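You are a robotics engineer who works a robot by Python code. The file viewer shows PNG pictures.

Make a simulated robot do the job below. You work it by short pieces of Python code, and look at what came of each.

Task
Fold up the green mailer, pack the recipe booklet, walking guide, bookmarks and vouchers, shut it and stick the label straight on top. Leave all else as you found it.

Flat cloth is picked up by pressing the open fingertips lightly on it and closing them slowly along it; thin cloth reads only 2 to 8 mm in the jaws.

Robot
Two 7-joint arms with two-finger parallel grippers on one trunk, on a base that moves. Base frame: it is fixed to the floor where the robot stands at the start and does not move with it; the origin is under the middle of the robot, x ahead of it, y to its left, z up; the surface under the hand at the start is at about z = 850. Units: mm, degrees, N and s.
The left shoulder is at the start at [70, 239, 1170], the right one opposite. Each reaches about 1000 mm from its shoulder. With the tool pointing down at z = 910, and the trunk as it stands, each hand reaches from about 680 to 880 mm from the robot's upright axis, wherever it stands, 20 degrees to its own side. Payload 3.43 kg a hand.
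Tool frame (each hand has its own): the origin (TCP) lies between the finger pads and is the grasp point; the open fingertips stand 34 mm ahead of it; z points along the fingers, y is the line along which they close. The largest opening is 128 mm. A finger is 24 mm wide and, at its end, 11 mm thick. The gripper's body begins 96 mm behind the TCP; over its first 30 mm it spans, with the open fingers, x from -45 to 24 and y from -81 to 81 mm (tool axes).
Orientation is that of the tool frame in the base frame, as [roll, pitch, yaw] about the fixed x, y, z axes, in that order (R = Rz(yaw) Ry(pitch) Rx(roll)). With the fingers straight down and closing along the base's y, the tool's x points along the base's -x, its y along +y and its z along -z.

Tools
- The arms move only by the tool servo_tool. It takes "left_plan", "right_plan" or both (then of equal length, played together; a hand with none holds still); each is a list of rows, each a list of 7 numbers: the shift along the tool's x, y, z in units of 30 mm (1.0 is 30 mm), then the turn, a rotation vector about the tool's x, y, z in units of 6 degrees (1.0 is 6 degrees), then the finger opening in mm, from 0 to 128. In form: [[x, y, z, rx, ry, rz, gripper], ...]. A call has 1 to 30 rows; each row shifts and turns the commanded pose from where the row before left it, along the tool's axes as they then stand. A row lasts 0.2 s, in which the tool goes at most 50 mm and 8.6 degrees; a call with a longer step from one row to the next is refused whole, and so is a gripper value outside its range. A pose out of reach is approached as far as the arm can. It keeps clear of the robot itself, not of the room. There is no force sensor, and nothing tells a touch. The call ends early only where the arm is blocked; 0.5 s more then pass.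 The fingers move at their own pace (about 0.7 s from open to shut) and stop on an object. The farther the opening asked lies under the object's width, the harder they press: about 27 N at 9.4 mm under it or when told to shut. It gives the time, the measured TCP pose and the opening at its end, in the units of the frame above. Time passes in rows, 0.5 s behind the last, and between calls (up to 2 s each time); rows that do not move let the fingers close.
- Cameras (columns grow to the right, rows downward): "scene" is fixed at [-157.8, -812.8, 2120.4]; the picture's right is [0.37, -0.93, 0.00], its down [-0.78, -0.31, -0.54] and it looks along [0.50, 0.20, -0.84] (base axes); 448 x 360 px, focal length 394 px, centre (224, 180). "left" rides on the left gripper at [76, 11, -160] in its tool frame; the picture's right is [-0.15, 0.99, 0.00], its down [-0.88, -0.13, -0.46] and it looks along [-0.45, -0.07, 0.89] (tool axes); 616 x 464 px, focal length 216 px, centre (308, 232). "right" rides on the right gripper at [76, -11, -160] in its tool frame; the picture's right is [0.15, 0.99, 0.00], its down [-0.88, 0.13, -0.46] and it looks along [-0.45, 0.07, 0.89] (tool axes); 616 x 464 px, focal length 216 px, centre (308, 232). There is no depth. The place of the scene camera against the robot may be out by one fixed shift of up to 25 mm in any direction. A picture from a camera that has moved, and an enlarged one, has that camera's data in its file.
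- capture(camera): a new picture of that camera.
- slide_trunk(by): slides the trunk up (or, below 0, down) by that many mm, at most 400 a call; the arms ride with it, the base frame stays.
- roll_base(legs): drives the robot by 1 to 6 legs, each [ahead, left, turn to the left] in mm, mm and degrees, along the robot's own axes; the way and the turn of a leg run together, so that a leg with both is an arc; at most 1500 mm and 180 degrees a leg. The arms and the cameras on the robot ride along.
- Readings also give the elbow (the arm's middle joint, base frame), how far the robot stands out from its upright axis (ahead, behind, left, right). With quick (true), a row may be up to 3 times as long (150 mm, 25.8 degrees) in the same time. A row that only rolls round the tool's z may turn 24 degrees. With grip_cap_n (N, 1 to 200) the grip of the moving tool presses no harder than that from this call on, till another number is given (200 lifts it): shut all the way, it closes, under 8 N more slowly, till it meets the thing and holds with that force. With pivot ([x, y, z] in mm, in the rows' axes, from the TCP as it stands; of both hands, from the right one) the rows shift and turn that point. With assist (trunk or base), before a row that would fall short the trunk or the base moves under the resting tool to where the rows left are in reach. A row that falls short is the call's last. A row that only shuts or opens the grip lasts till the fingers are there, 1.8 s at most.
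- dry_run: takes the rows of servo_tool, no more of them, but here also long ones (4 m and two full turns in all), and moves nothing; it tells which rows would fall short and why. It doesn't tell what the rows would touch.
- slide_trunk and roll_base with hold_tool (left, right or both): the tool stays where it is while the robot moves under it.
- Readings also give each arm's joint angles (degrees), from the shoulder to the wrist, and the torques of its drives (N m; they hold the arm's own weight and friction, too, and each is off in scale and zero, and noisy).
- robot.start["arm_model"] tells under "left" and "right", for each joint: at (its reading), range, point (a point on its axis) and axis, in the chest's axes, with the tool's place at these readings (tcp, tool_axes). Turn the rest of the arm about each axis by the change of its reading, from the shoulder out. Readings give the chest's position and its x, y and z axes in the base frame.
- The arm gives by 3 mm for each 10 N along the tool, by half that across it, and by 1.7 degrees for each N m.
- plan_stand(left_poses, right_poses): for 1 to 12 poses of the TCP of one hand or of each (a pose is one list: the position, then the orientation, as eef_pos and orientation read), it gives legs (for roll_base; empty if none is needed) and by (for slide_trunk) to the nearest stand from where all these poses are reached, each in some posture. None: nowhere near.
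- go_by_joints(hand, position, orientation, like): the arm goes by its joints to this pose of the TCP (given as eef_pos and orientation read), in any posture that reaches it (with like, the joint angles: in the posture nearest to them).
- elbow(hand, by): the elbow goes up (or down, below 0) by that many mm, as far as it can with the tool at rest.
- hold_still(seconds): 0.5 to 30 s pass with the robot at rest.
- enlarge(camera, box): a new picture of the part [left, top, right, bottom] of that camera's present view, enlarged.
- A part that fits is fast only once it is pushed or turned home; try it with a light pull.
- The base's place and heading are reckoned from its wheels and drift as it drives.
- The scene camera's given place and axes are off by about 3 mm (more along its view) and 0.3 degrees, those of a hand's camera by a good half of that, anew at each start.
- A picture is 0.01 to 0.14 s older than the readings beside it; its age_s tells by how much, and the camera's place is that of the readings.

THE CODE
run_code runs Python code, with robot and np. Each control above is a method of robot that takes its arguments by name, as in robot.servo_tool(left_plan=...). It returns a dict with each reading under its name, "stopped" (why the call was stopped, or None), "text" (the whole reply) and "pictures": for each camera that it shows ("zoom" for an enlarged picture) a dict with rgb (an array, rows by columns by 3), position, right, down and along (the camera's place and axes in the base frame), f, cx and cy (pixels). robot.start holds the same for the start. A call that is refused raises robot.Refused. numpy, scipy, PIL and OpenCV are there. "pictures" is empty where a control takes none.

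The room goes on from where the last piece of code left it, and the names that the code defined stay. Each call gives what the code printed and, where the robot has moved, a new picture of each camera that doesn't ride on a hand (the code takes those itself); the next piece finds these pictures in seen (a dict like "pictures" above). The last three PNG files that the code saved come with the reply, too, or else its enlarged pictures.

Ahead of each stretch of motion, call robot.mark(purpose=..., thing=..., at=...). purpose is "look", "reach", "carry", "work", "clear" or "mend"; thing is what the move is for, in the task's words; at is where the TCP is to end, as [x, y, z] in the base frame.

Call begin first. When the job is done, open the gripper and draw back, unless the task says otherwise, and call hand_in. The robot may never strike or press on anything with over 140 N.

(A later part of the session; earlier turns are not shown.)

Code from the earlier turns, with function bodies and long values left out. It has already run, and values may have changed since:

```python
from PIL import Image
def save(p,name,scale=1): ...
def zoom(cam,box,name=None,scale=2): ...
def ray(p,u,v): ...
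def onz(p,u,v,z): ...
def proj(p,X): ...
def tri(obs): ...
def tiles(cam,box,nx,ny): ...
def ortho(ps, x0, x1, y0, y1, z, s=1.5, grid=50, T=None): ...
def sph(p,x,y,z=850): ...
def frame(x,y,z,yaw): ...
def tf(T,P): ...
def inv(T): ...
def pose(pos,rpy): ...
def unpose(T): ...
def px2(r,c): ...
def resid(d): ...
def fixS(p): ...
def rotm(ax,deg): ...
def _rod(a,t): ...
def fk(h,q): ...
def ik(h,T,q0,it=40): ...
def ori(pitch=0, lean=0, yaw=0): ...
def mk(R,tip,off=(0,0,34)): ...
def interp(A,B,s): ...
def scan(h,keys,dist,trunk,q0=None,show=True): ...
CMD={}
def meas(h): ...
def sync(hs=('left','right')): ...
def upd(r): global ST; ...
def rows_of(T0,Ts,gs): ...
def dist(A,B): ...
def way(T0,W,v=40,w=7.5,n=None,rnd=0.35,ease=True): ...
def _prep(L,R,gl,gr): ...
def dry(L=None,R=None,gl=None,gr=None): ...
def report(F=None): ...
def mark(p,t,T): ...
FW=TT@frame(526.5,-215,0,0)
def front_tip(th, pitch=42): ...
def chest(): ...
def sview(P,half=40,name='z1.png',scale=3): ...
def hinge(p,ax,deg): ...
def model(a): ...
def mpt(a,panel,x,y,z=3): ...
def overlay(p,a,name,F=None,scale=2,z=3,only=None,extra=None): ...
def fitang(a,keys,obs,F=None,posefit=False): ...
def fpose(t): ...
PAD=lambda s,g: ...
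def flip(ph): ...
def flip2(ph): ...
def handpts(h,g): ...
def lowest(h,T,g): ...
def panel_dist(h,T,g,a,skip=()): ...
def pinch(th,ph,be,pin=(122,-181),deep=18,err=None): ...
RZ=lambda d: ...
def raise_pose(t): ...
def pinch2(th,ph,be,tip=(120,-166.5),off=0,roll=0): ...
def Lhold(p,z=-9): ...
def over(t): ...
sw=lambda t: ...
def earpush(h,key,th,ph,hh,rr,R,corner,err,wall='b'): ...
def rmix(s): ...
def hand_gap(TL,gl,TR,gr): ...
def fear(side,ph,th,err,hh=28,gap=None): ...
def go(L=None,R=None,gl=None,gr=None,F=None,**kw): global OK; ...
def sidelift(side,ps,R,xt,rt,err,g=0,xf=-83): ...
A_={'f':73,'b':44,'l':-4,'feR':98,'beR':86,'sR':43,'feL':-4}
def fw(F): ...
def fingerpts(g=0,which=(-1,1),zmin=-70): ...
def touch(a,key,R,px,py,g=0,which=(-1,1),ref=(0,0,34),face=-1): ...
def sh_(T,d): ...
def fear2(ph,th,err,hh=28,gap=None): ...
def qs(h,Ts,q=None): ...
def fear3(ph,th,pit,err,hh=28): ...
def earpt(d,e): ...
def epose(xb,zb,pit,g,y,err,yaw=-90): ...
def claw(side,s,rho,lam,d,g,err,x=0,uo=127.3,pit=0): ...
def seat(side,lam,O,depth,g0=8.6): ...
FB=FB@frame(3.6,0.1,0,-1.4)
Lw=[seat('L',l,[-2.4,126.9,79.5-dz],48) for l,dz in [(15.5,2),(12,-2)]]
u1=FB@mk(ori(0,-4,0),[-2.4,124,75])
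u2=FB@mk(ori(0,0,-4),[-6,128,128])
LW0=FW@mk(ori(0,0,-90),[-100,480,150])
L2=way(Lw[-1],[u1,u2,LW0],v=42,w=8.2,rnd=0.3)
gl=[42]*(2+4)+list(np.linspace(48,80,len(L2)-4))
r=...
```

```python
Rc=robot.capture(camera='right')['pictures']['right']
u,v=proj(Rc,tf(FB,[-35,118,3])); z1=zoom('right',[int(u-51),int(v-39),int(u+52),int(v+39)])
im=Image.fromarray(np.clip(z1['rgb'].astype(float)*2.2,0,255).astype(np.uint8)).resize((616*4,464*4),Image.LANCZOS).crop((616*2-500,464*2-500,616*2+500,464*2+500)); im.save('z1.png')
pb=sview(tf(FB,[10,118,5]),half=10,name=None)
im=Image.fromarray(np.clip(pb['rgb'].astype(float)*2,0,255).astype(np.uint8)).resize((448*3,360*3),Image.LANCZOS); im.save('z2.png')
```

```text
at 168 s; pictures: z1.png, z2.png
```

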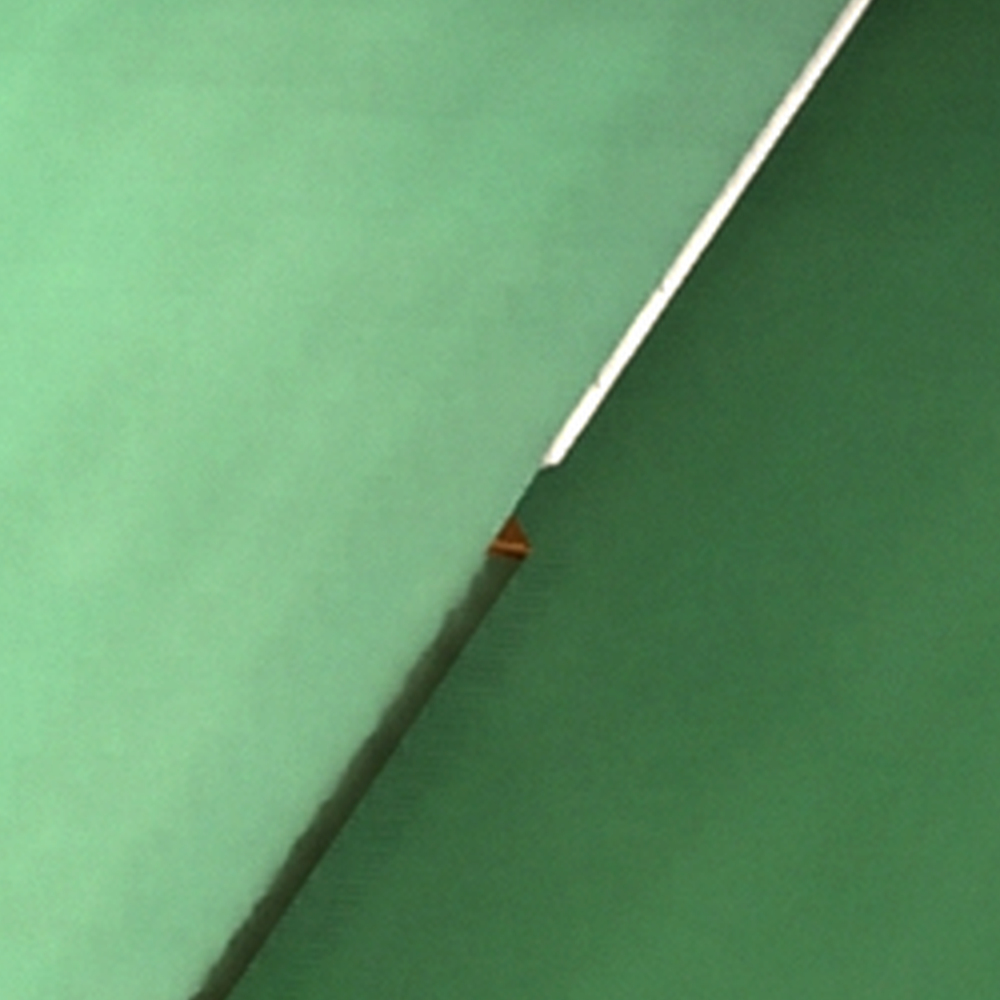

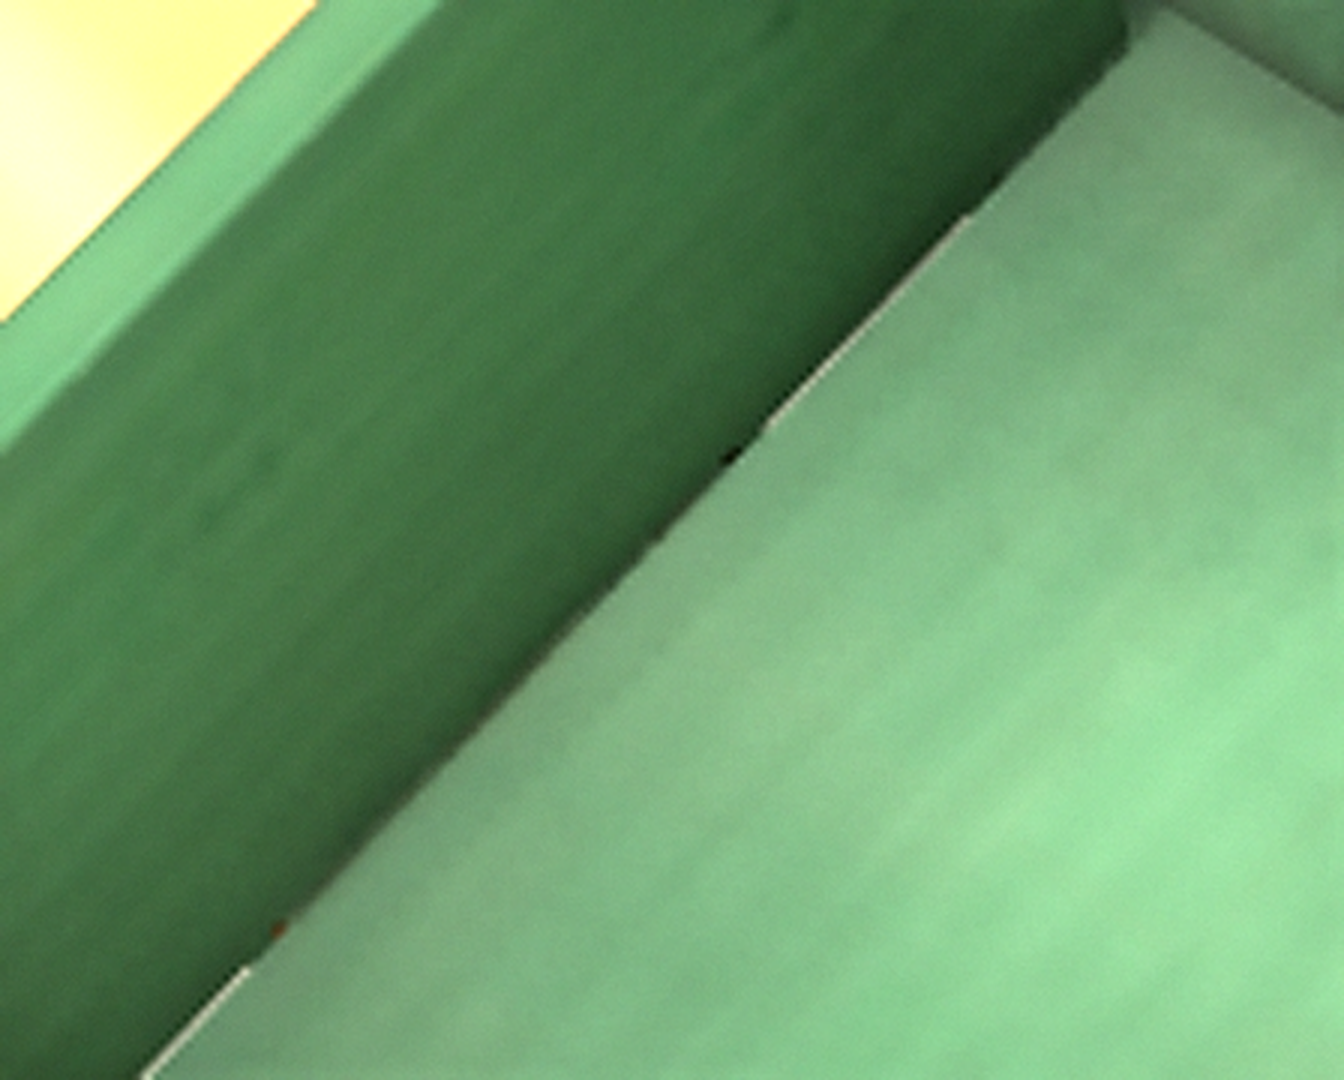

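```python
Hrel=inv(FB)@meas('right')
mark('reach','walking guide and lid (stand closer)',meas('right'))
r=upd(robot.roll_base(legs=[[125,0,0]],hold_tool='right'))
print(r['stopped'],[l for l in r['text'].split('\n') if l.split(':')[0] not in robot.start], r['robot x, y, heading'], r['chest position'])
report(FB); sync()
print(tf(inv(FW)@meas('left'),[0,0,34]).round(1))
```

```text
None [] [-53.3, -209.5, -20.3] [-46.8, -205.5, 1168.4]
left tip [ 69.7 409.7 150.6] err [122.3 -12.8   0.6] rot [-0.  -0.   0.1] gap 80.6 q [94, 72, -79, 106, 96, -104, -55]
right tip [  -4.  -120.3   22.4] err [-1.5  3.8  1.4] rot [-0.1 -0.  -0.3] gap 9.0 q [90, 25, -94, 115, -92, 86, -98]
[ 23.  480.9 150.6]
at 171 s; pictures: scene
```

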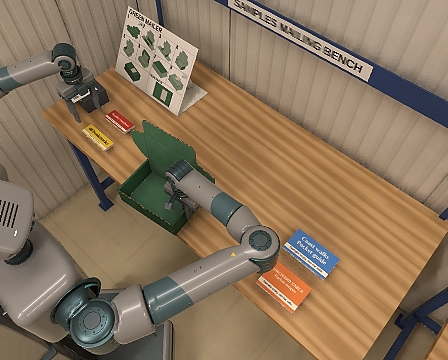

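```python
Hrel=inv(FB)@meas('right'); FBn=FW@frame(60,-60,0,0)
Tg=sh_(FBn@Hrel,[0,0,1.0])
Rw=way(CMD['right'],[sh_(interp(CMD['right'],Tg,0.1),[0,0,1.5]),sh_(interp(CMD['right'],Tg,0.9),[0,0,1.5]),Tg],v=26,w=4)
r=dry(None,Rw,None,0)
mark('carry','green mailer',Tg)
r=go(None,Rw,None,0,F=FBn)
FB=FBn.copy()
A_.update(f=88.7,b=89,l=0)
Rc=robot.capture(camera='right')['pictures']['right']; overlay(Rc,A_,'Rc.png',FB,2)
p1=sview(tf(FB,[0,0,60]),half=60,name=None); overlay(p1,A_,'z1.png',FB,3)
```

```text
DRY 7 every row is in reach
left tip [-37.8 540.8 150.3] err [-0.7 -0.1 -0.3] rot [-0.   0.1  0. ] gap 80.6 q [94, 72, -79, 106, 96, -104, -55]
right tip [  -2.7 -121.8   25.9] err [ 1.3 -1.4  2.5] rot [-0.1  0.1  0.2] gap 9.0 q [90, 40, -94, 112, -91, 87, -110]
at 174 s; pictures: scene, Rc.png, z1.png
```

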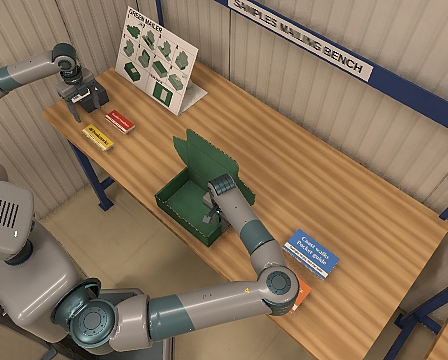

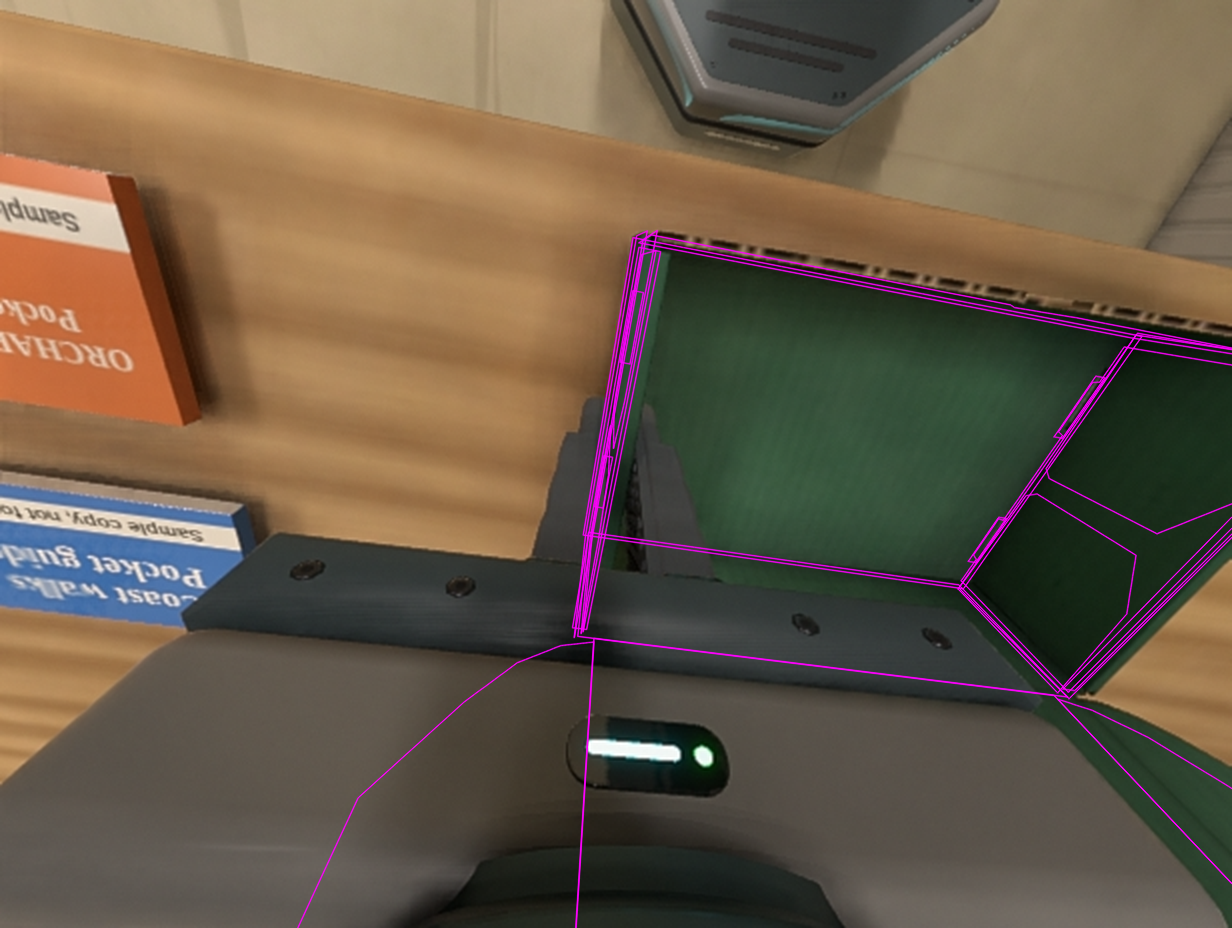

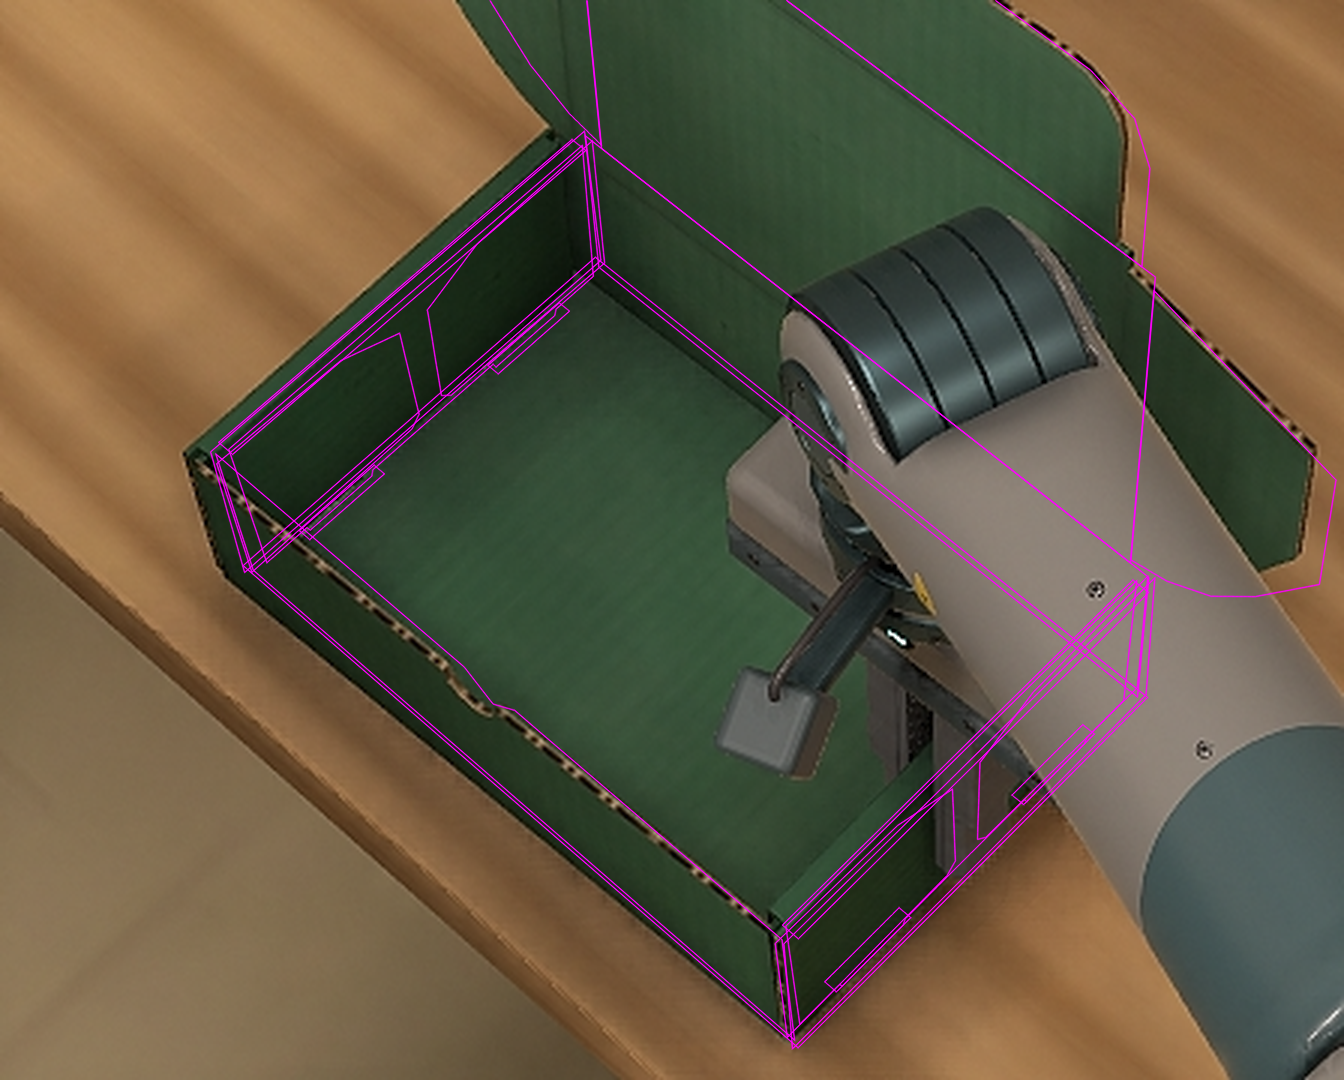

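```python
R0_=CMD['right'][:3,:3]; eR=np.array([1.3,-1.4,2.5])
def rp(x,y,z,R=None): return mk(R0_ if R is None else R,tf(FB,np.array([x,y,z])-eR))
pa=sview(tf(FB,[-78,-119,78]),half=10,name='z1.png',scale=2)
Rw=[rp(-2.7,-121.8,24),rp(-2.7,-121.8,24),rp(-2.5,-121.8,44),rp(-2,-121.5,76),rp(-1.5,-121.2,92),rp(-1,-121,93),rp(-1,-121,87),rp(-1,-121,80),rp(-1,-121,73),rp(-1,-121,67),rp(-1,-121,67)]
gr=[0,26,26,26,26,26,0,0,0,0,0]
gr=[0,26,26,26,26,12,0,0,0,0,0]
mark('work','green mailer (press top of right wall down)',Rw[-1])
r=go(None,Rw,None,gr)
pb=sview(tf(FB,[-78,-119,78]),half=10,name='z2.png',scale=2)
Rc=robot.capture(camera='right')['pictures']['right']; overlay(Rc,A_,'Rc.png',FB,2)
```

```text
left tip [-39.6 540.7 150.6] err [-2.6 -0.2  0. ] rot [0. 0. 0.] gap 80.6 q [94, 72, -79, 106, 95, -104, -55]
right tip [  -1.7 -118.7   80.3] err [ 0.5  0.9 15.8] rot [ 0.  -0.2  0.2] gap 0.3 q [94, 40, -92, 111, -87, 90, -111]
at 177 s; pictures: scene, z1.png, z2.png, Rc.png
```

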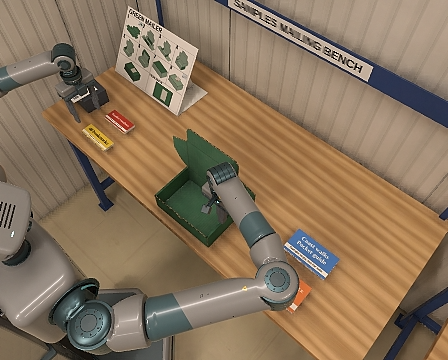

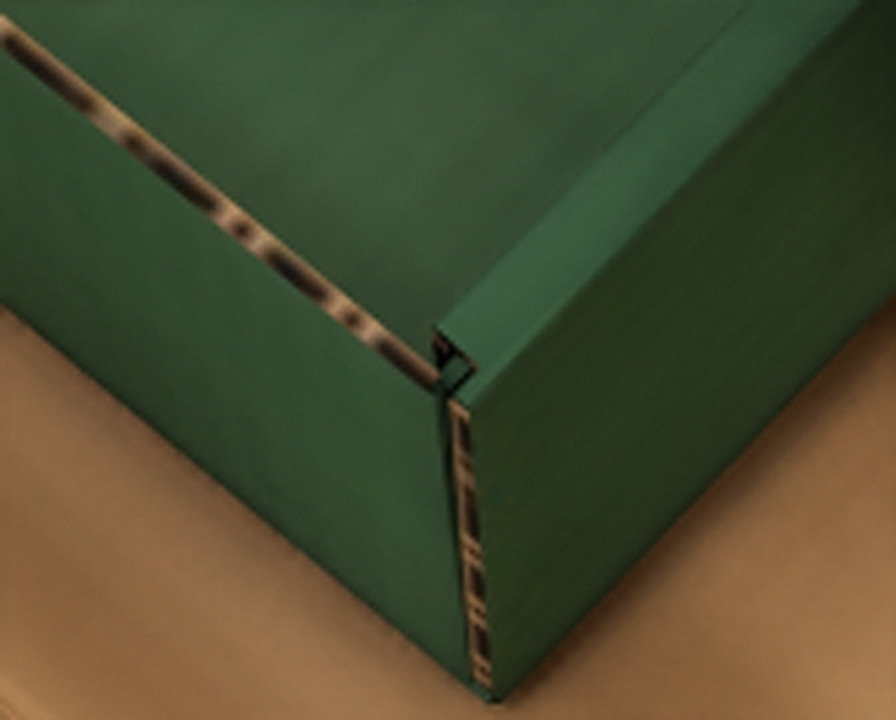

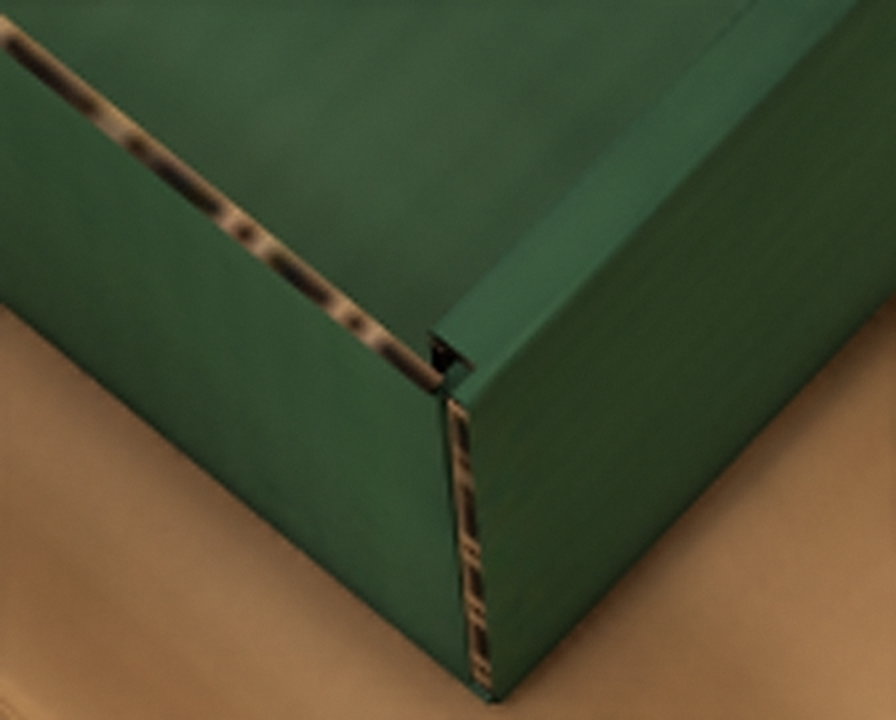

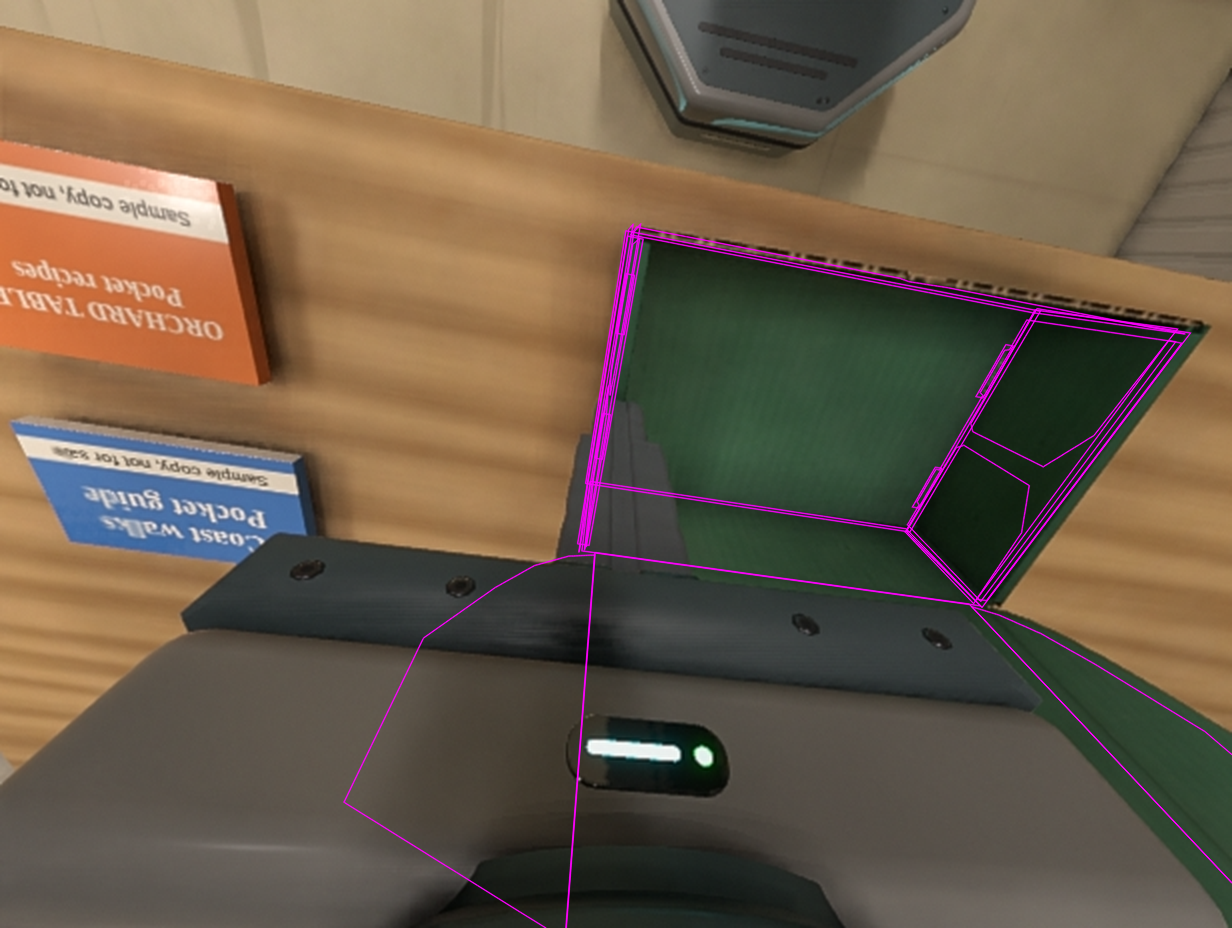

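```python
z1=zoom('right',[300,100,403,178]); z2=zoom('right',[513,130,616,208]); z3=zoom('right',[440,260,543,338])
for z,n in ((z1,'z1.png'),(z2,'z2.png'),(z3,'z3.png')): overlay(z,A_,n,FB,1.5)
```

```text
at 177 s; pictures: z1.png, z2.png, z3.png
```

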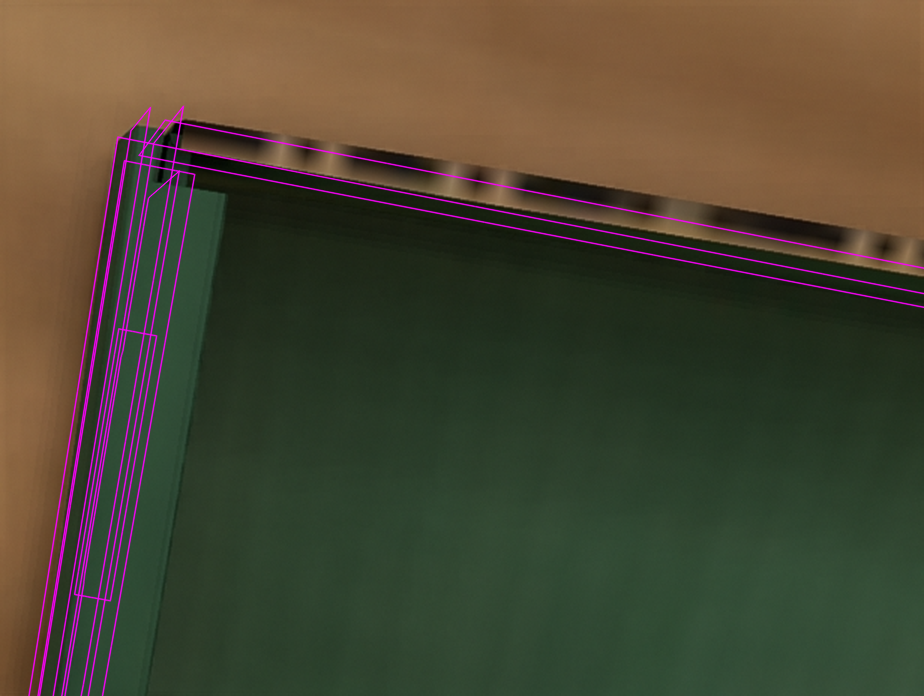

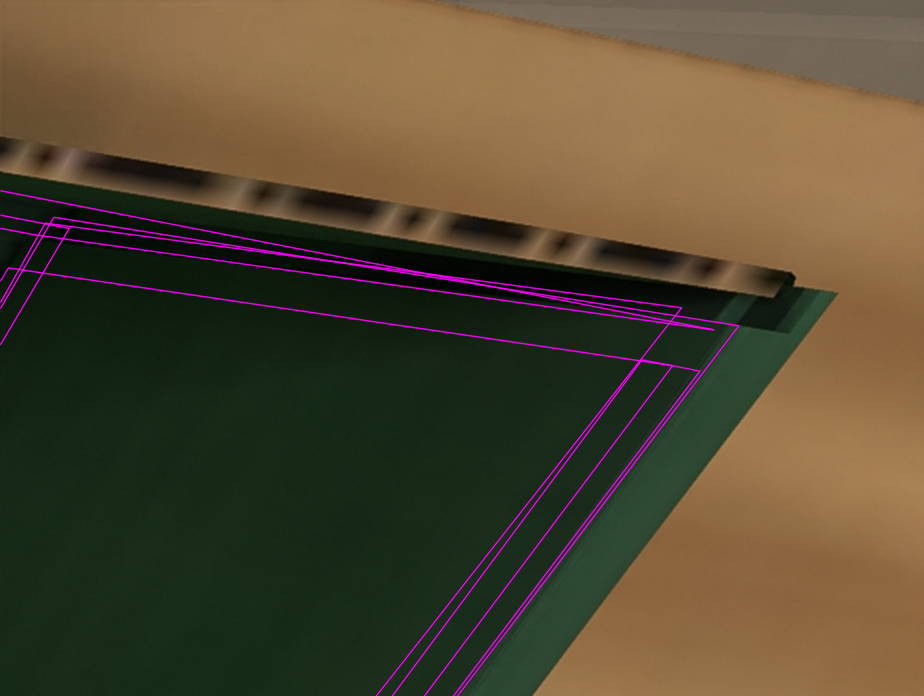

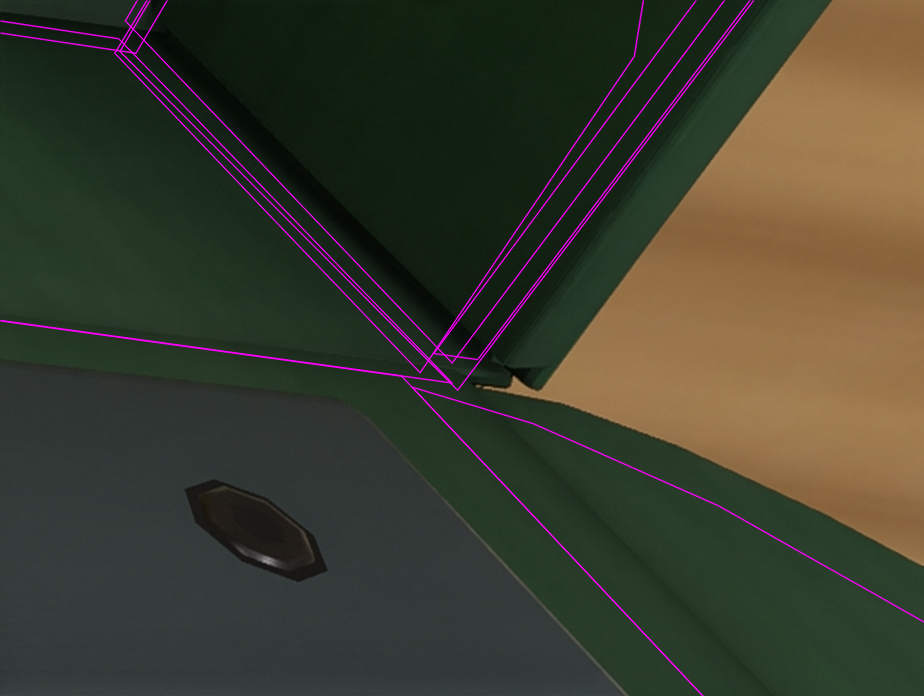

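```python
p1=sview(tf(FB,[0,0,60]),half=60,name='z1.png')
obs=[(z1,1.5,178,134,'f',-159.5,-123,1.5),(z2,1.5,782,285,'f',-159.5,123,1.5),(z2,1.5,836,293,'sL',-83,204.5,0),(z3,1.5,540,388,'sL',83,204.5,0)]
v=fitang(A_,[],obs,posefit=True)
obs2=[(p1,3,185,455,'sL',-83,204.5,0),(p1,3,547,128,'sL',83,204.5,0),(p1,3,783,930,'sR',-83,-204.5,0),(p1,3,790,1037,'sR',-83,-126,0),(p1,3,222,573,'sL',-83,126,0)]
v2=fitang(A_,[],obs2,posefit=True)
```

```text
fit {'x': -0.8, 'y': 4.6, 'yaw': 1.4} res mm [ 1.2  0.1 -0.4 -0.5 -1.   0.3  0.2 -1. ]
fit {'x': -1.9, 'y': 6.4, 'yaw': 1.8} res mm [-0.9 -1.5 -0.2 -2.3  1.   1.9  1.5  1.7 -1.4 -0.4]
at 177 s; pictures: z1.png
```

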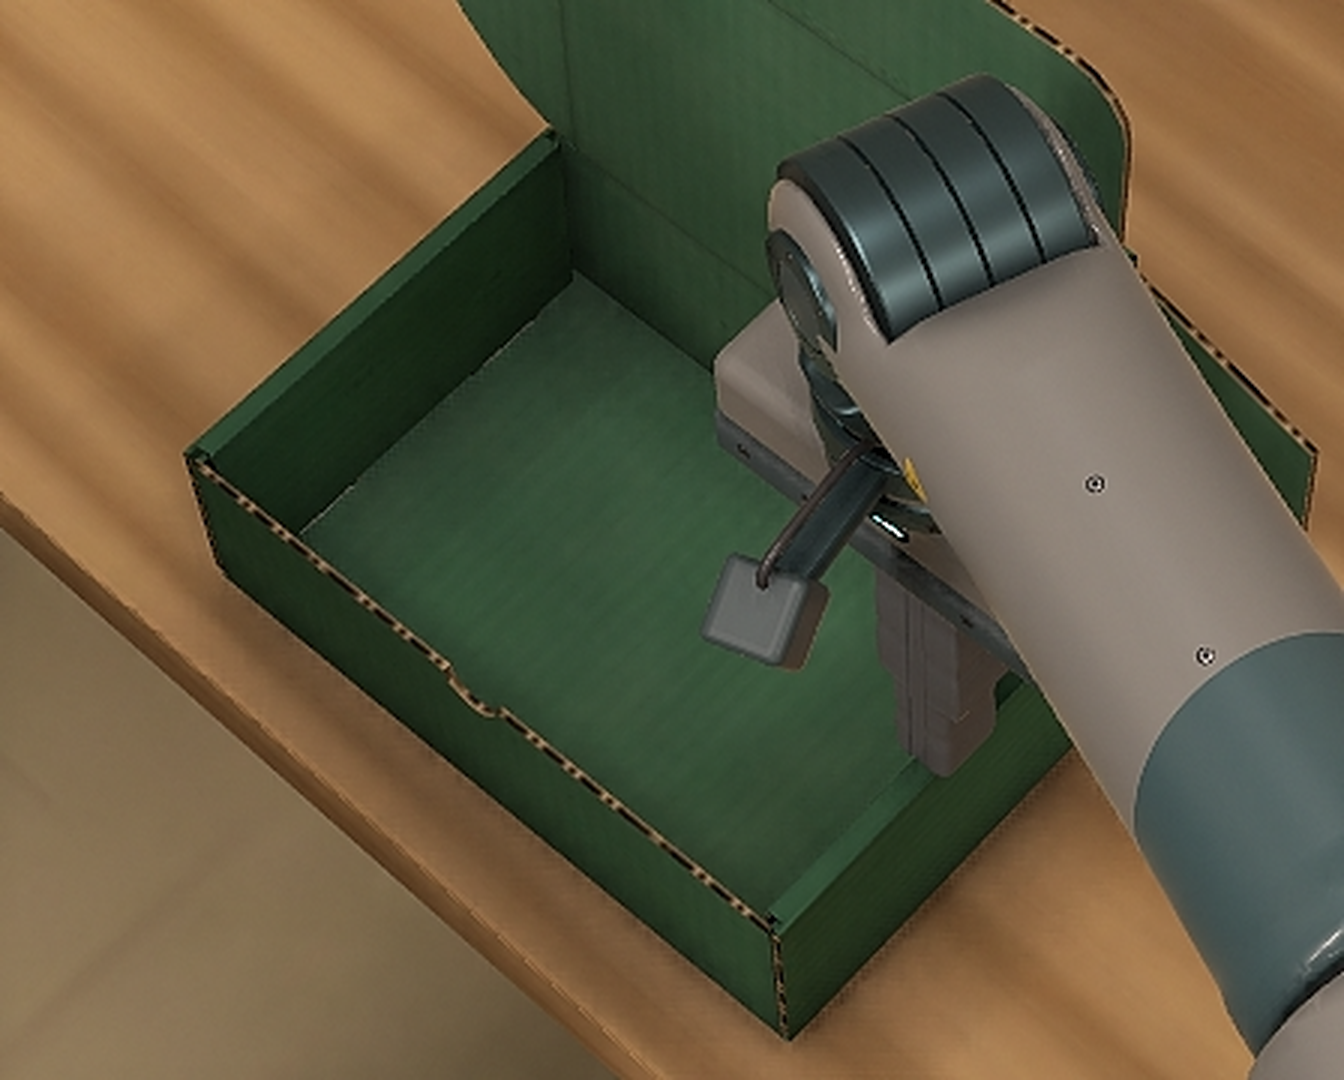

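```python
FB=FB@frame(-0.8,4.2,0,1.4); print(fw(FB))
R0_=FB[:3,:3]@ori(0,0,0); eR=np.array([0.5,0.5,1.5])
pa=sview(tf(FB,[-30,118,20]),half=16,name=None); Image.fromarray(np.clip(pa['rgb']*1.8,0,255).astype(np.uint8)).resize((1120,900),Image.LANCZOS).save('z1.png')
Rw=way(CMD['right'],[rp(-1,-122,104),rp(0,0,112),rp(0,121,104),rp(0,121,86)],v=44,rnd=0.4)+[rp(0,121,z) for z in (78,71,66,66)]
print([tf(inv(FB)@T,[0,0,34]).round(0).tolist() for T in Rw])
r=dry(None,Rw,None,0)
mark('work','green mailer (press top of left wall down)',Rw[-1])
r=go(None,Rw,None,0)
pb=sview(tf(FB,[-30,118,20]),half=16,name=None); Image.fromarray(np.clip(pb['rgb']*1.8,0,255).astype(np.uint8)).resize((1120,900),Image.LANCZOS).save('z2.png')
Rc=robot.capture(camera='right')['pictures']['right']
u,v=proj(Rc,tf(FB,[-35,-118,3])); z1=zoom('right',[int(u-51),int(v-39),int(u+52),int(v+39)])
Image.fromarray(np.clip(z1['rgb'].astype(float)*2.2,0,255).astype(np.uint8)).resize((616*4,464*4),Image.LANCZOS).crop((616*2-500,464*2-500,616*2+500,464*2+500)).save('z3.png')
```

```text
(array([ 59.2, -55.8]), np.float64(1.4))
[[-3.0, -123.0, 88.0], [-1.0, -90.0, 105.0], [-1.0, -49.0, 107.0], [-1.0, -7.0, 109.0], [-1.0, 35.0, 108.0], [-0.0, 77.0, 105.0], [-0.0, 119.0, 101.0], [-0.0, 121.0, 84.0], [-0.0, 121.0, 76.0], [-0.0, 121.0, 70.0], [-0.0, 121.0, 64.0], [-0.0, 121.0, 64.0]]
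DRY 12 every row is in reach
left tip [-25.3 537.  150.7] err [-2.2 -0.4  0.1] rot [0. 0. 0.] gap 80.6 q [94, 72, -79, 106, 95, -104, -55]
right tip [  2.6 122.3  81. ] err [ 2.9  1.8 16.5] rot [-0.  -0.3 -0.1] gap 0.3 q [95, 9, -92, 94, -86, 88, -96]
at 179 s; pictures: scene, z1.png, z2.png, z3.png
```

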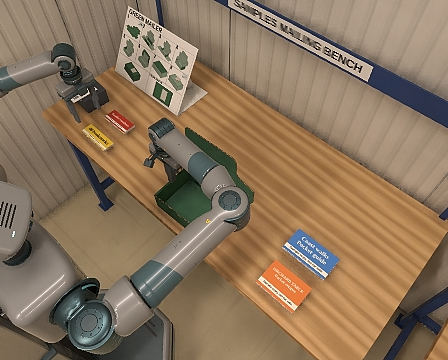

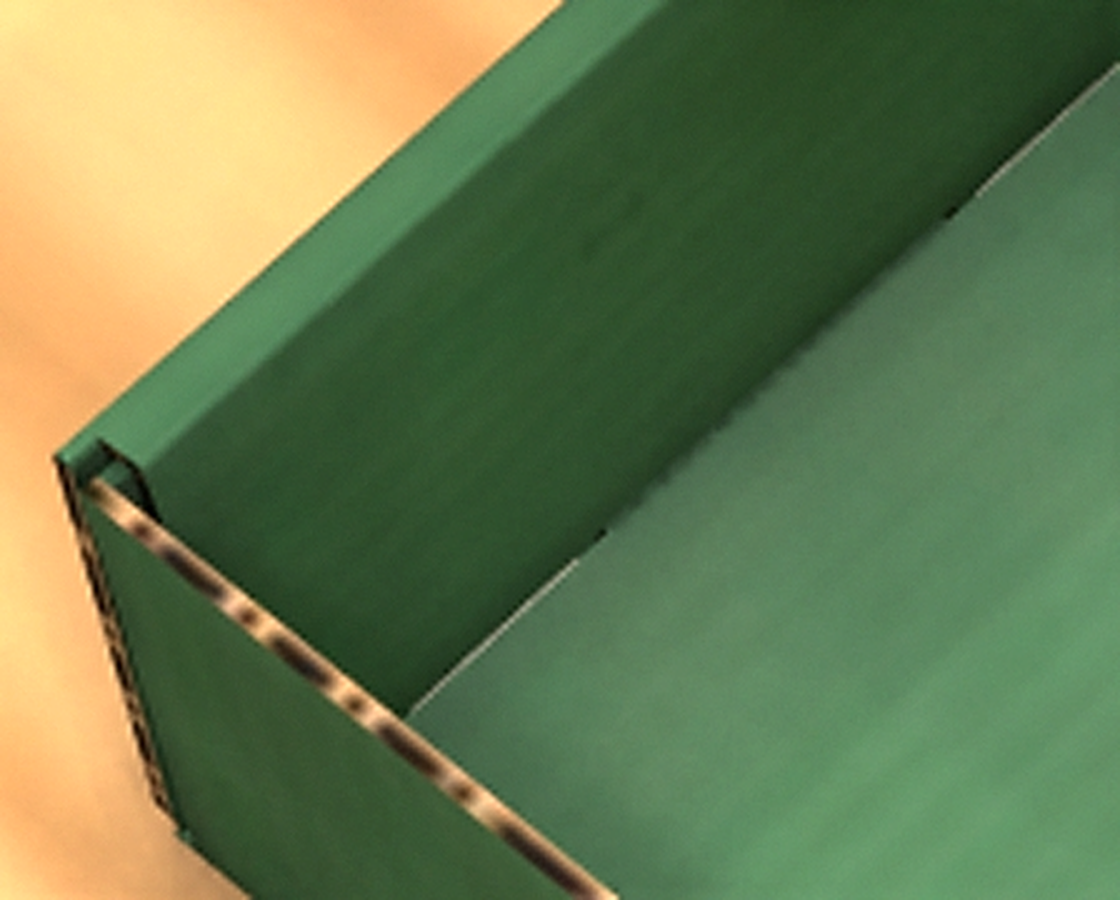

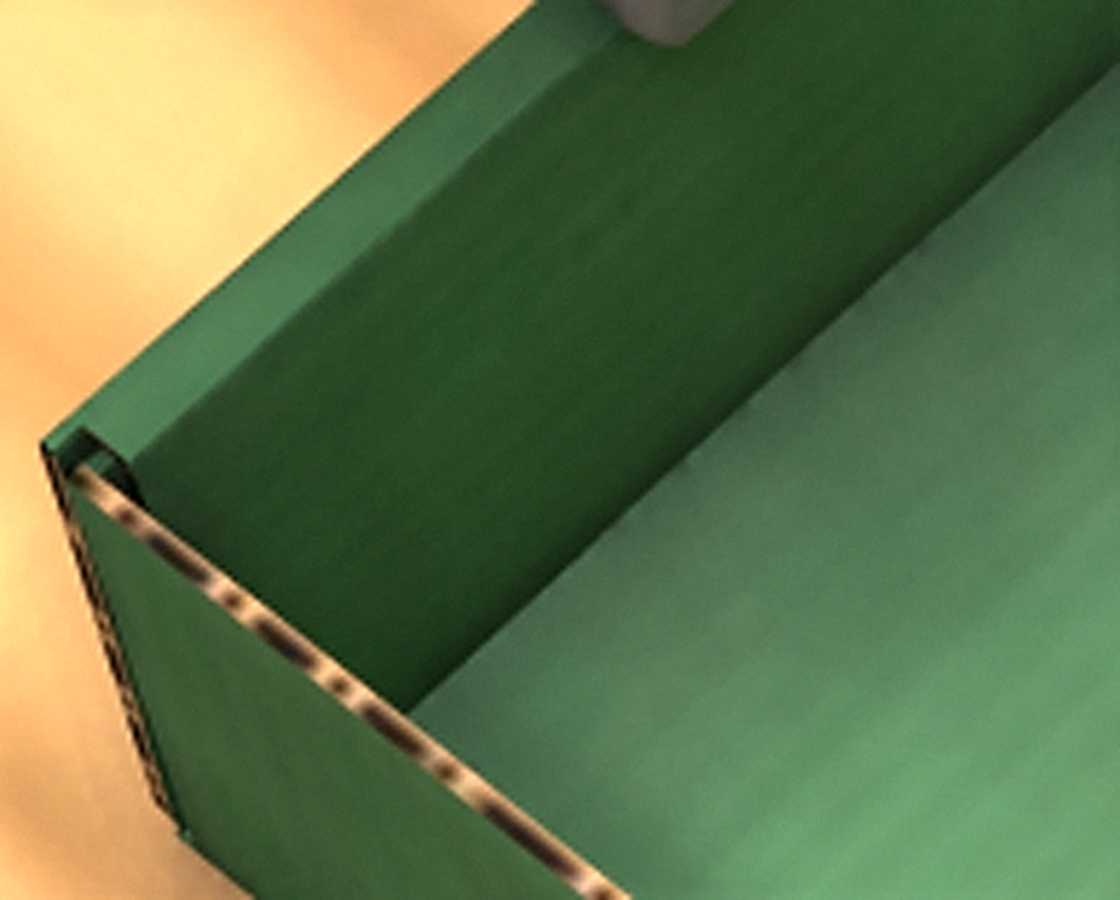

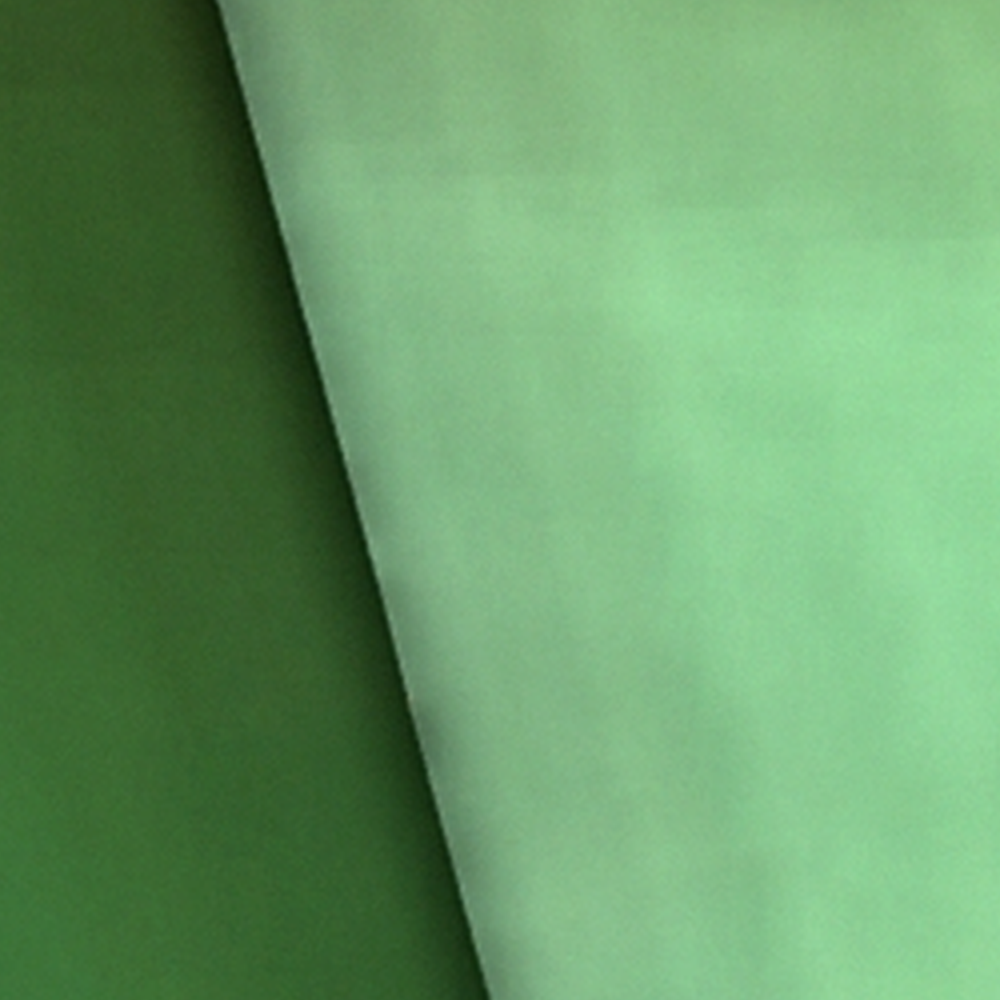

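```python
pS=sview(tf(FW,[120,-460,10]),half=48,name='z1.png',scale=3)
pS2=sview(tf(FW,[85,480,10]),half=30,name='z2.png',scale=3)
Lc=robot.capture(camera='left')['pictures']['left']; save(Lc,'Lc.png',2)
```

```text
at 179 s; pictures: z1.png, z2.png, Lc.png
```

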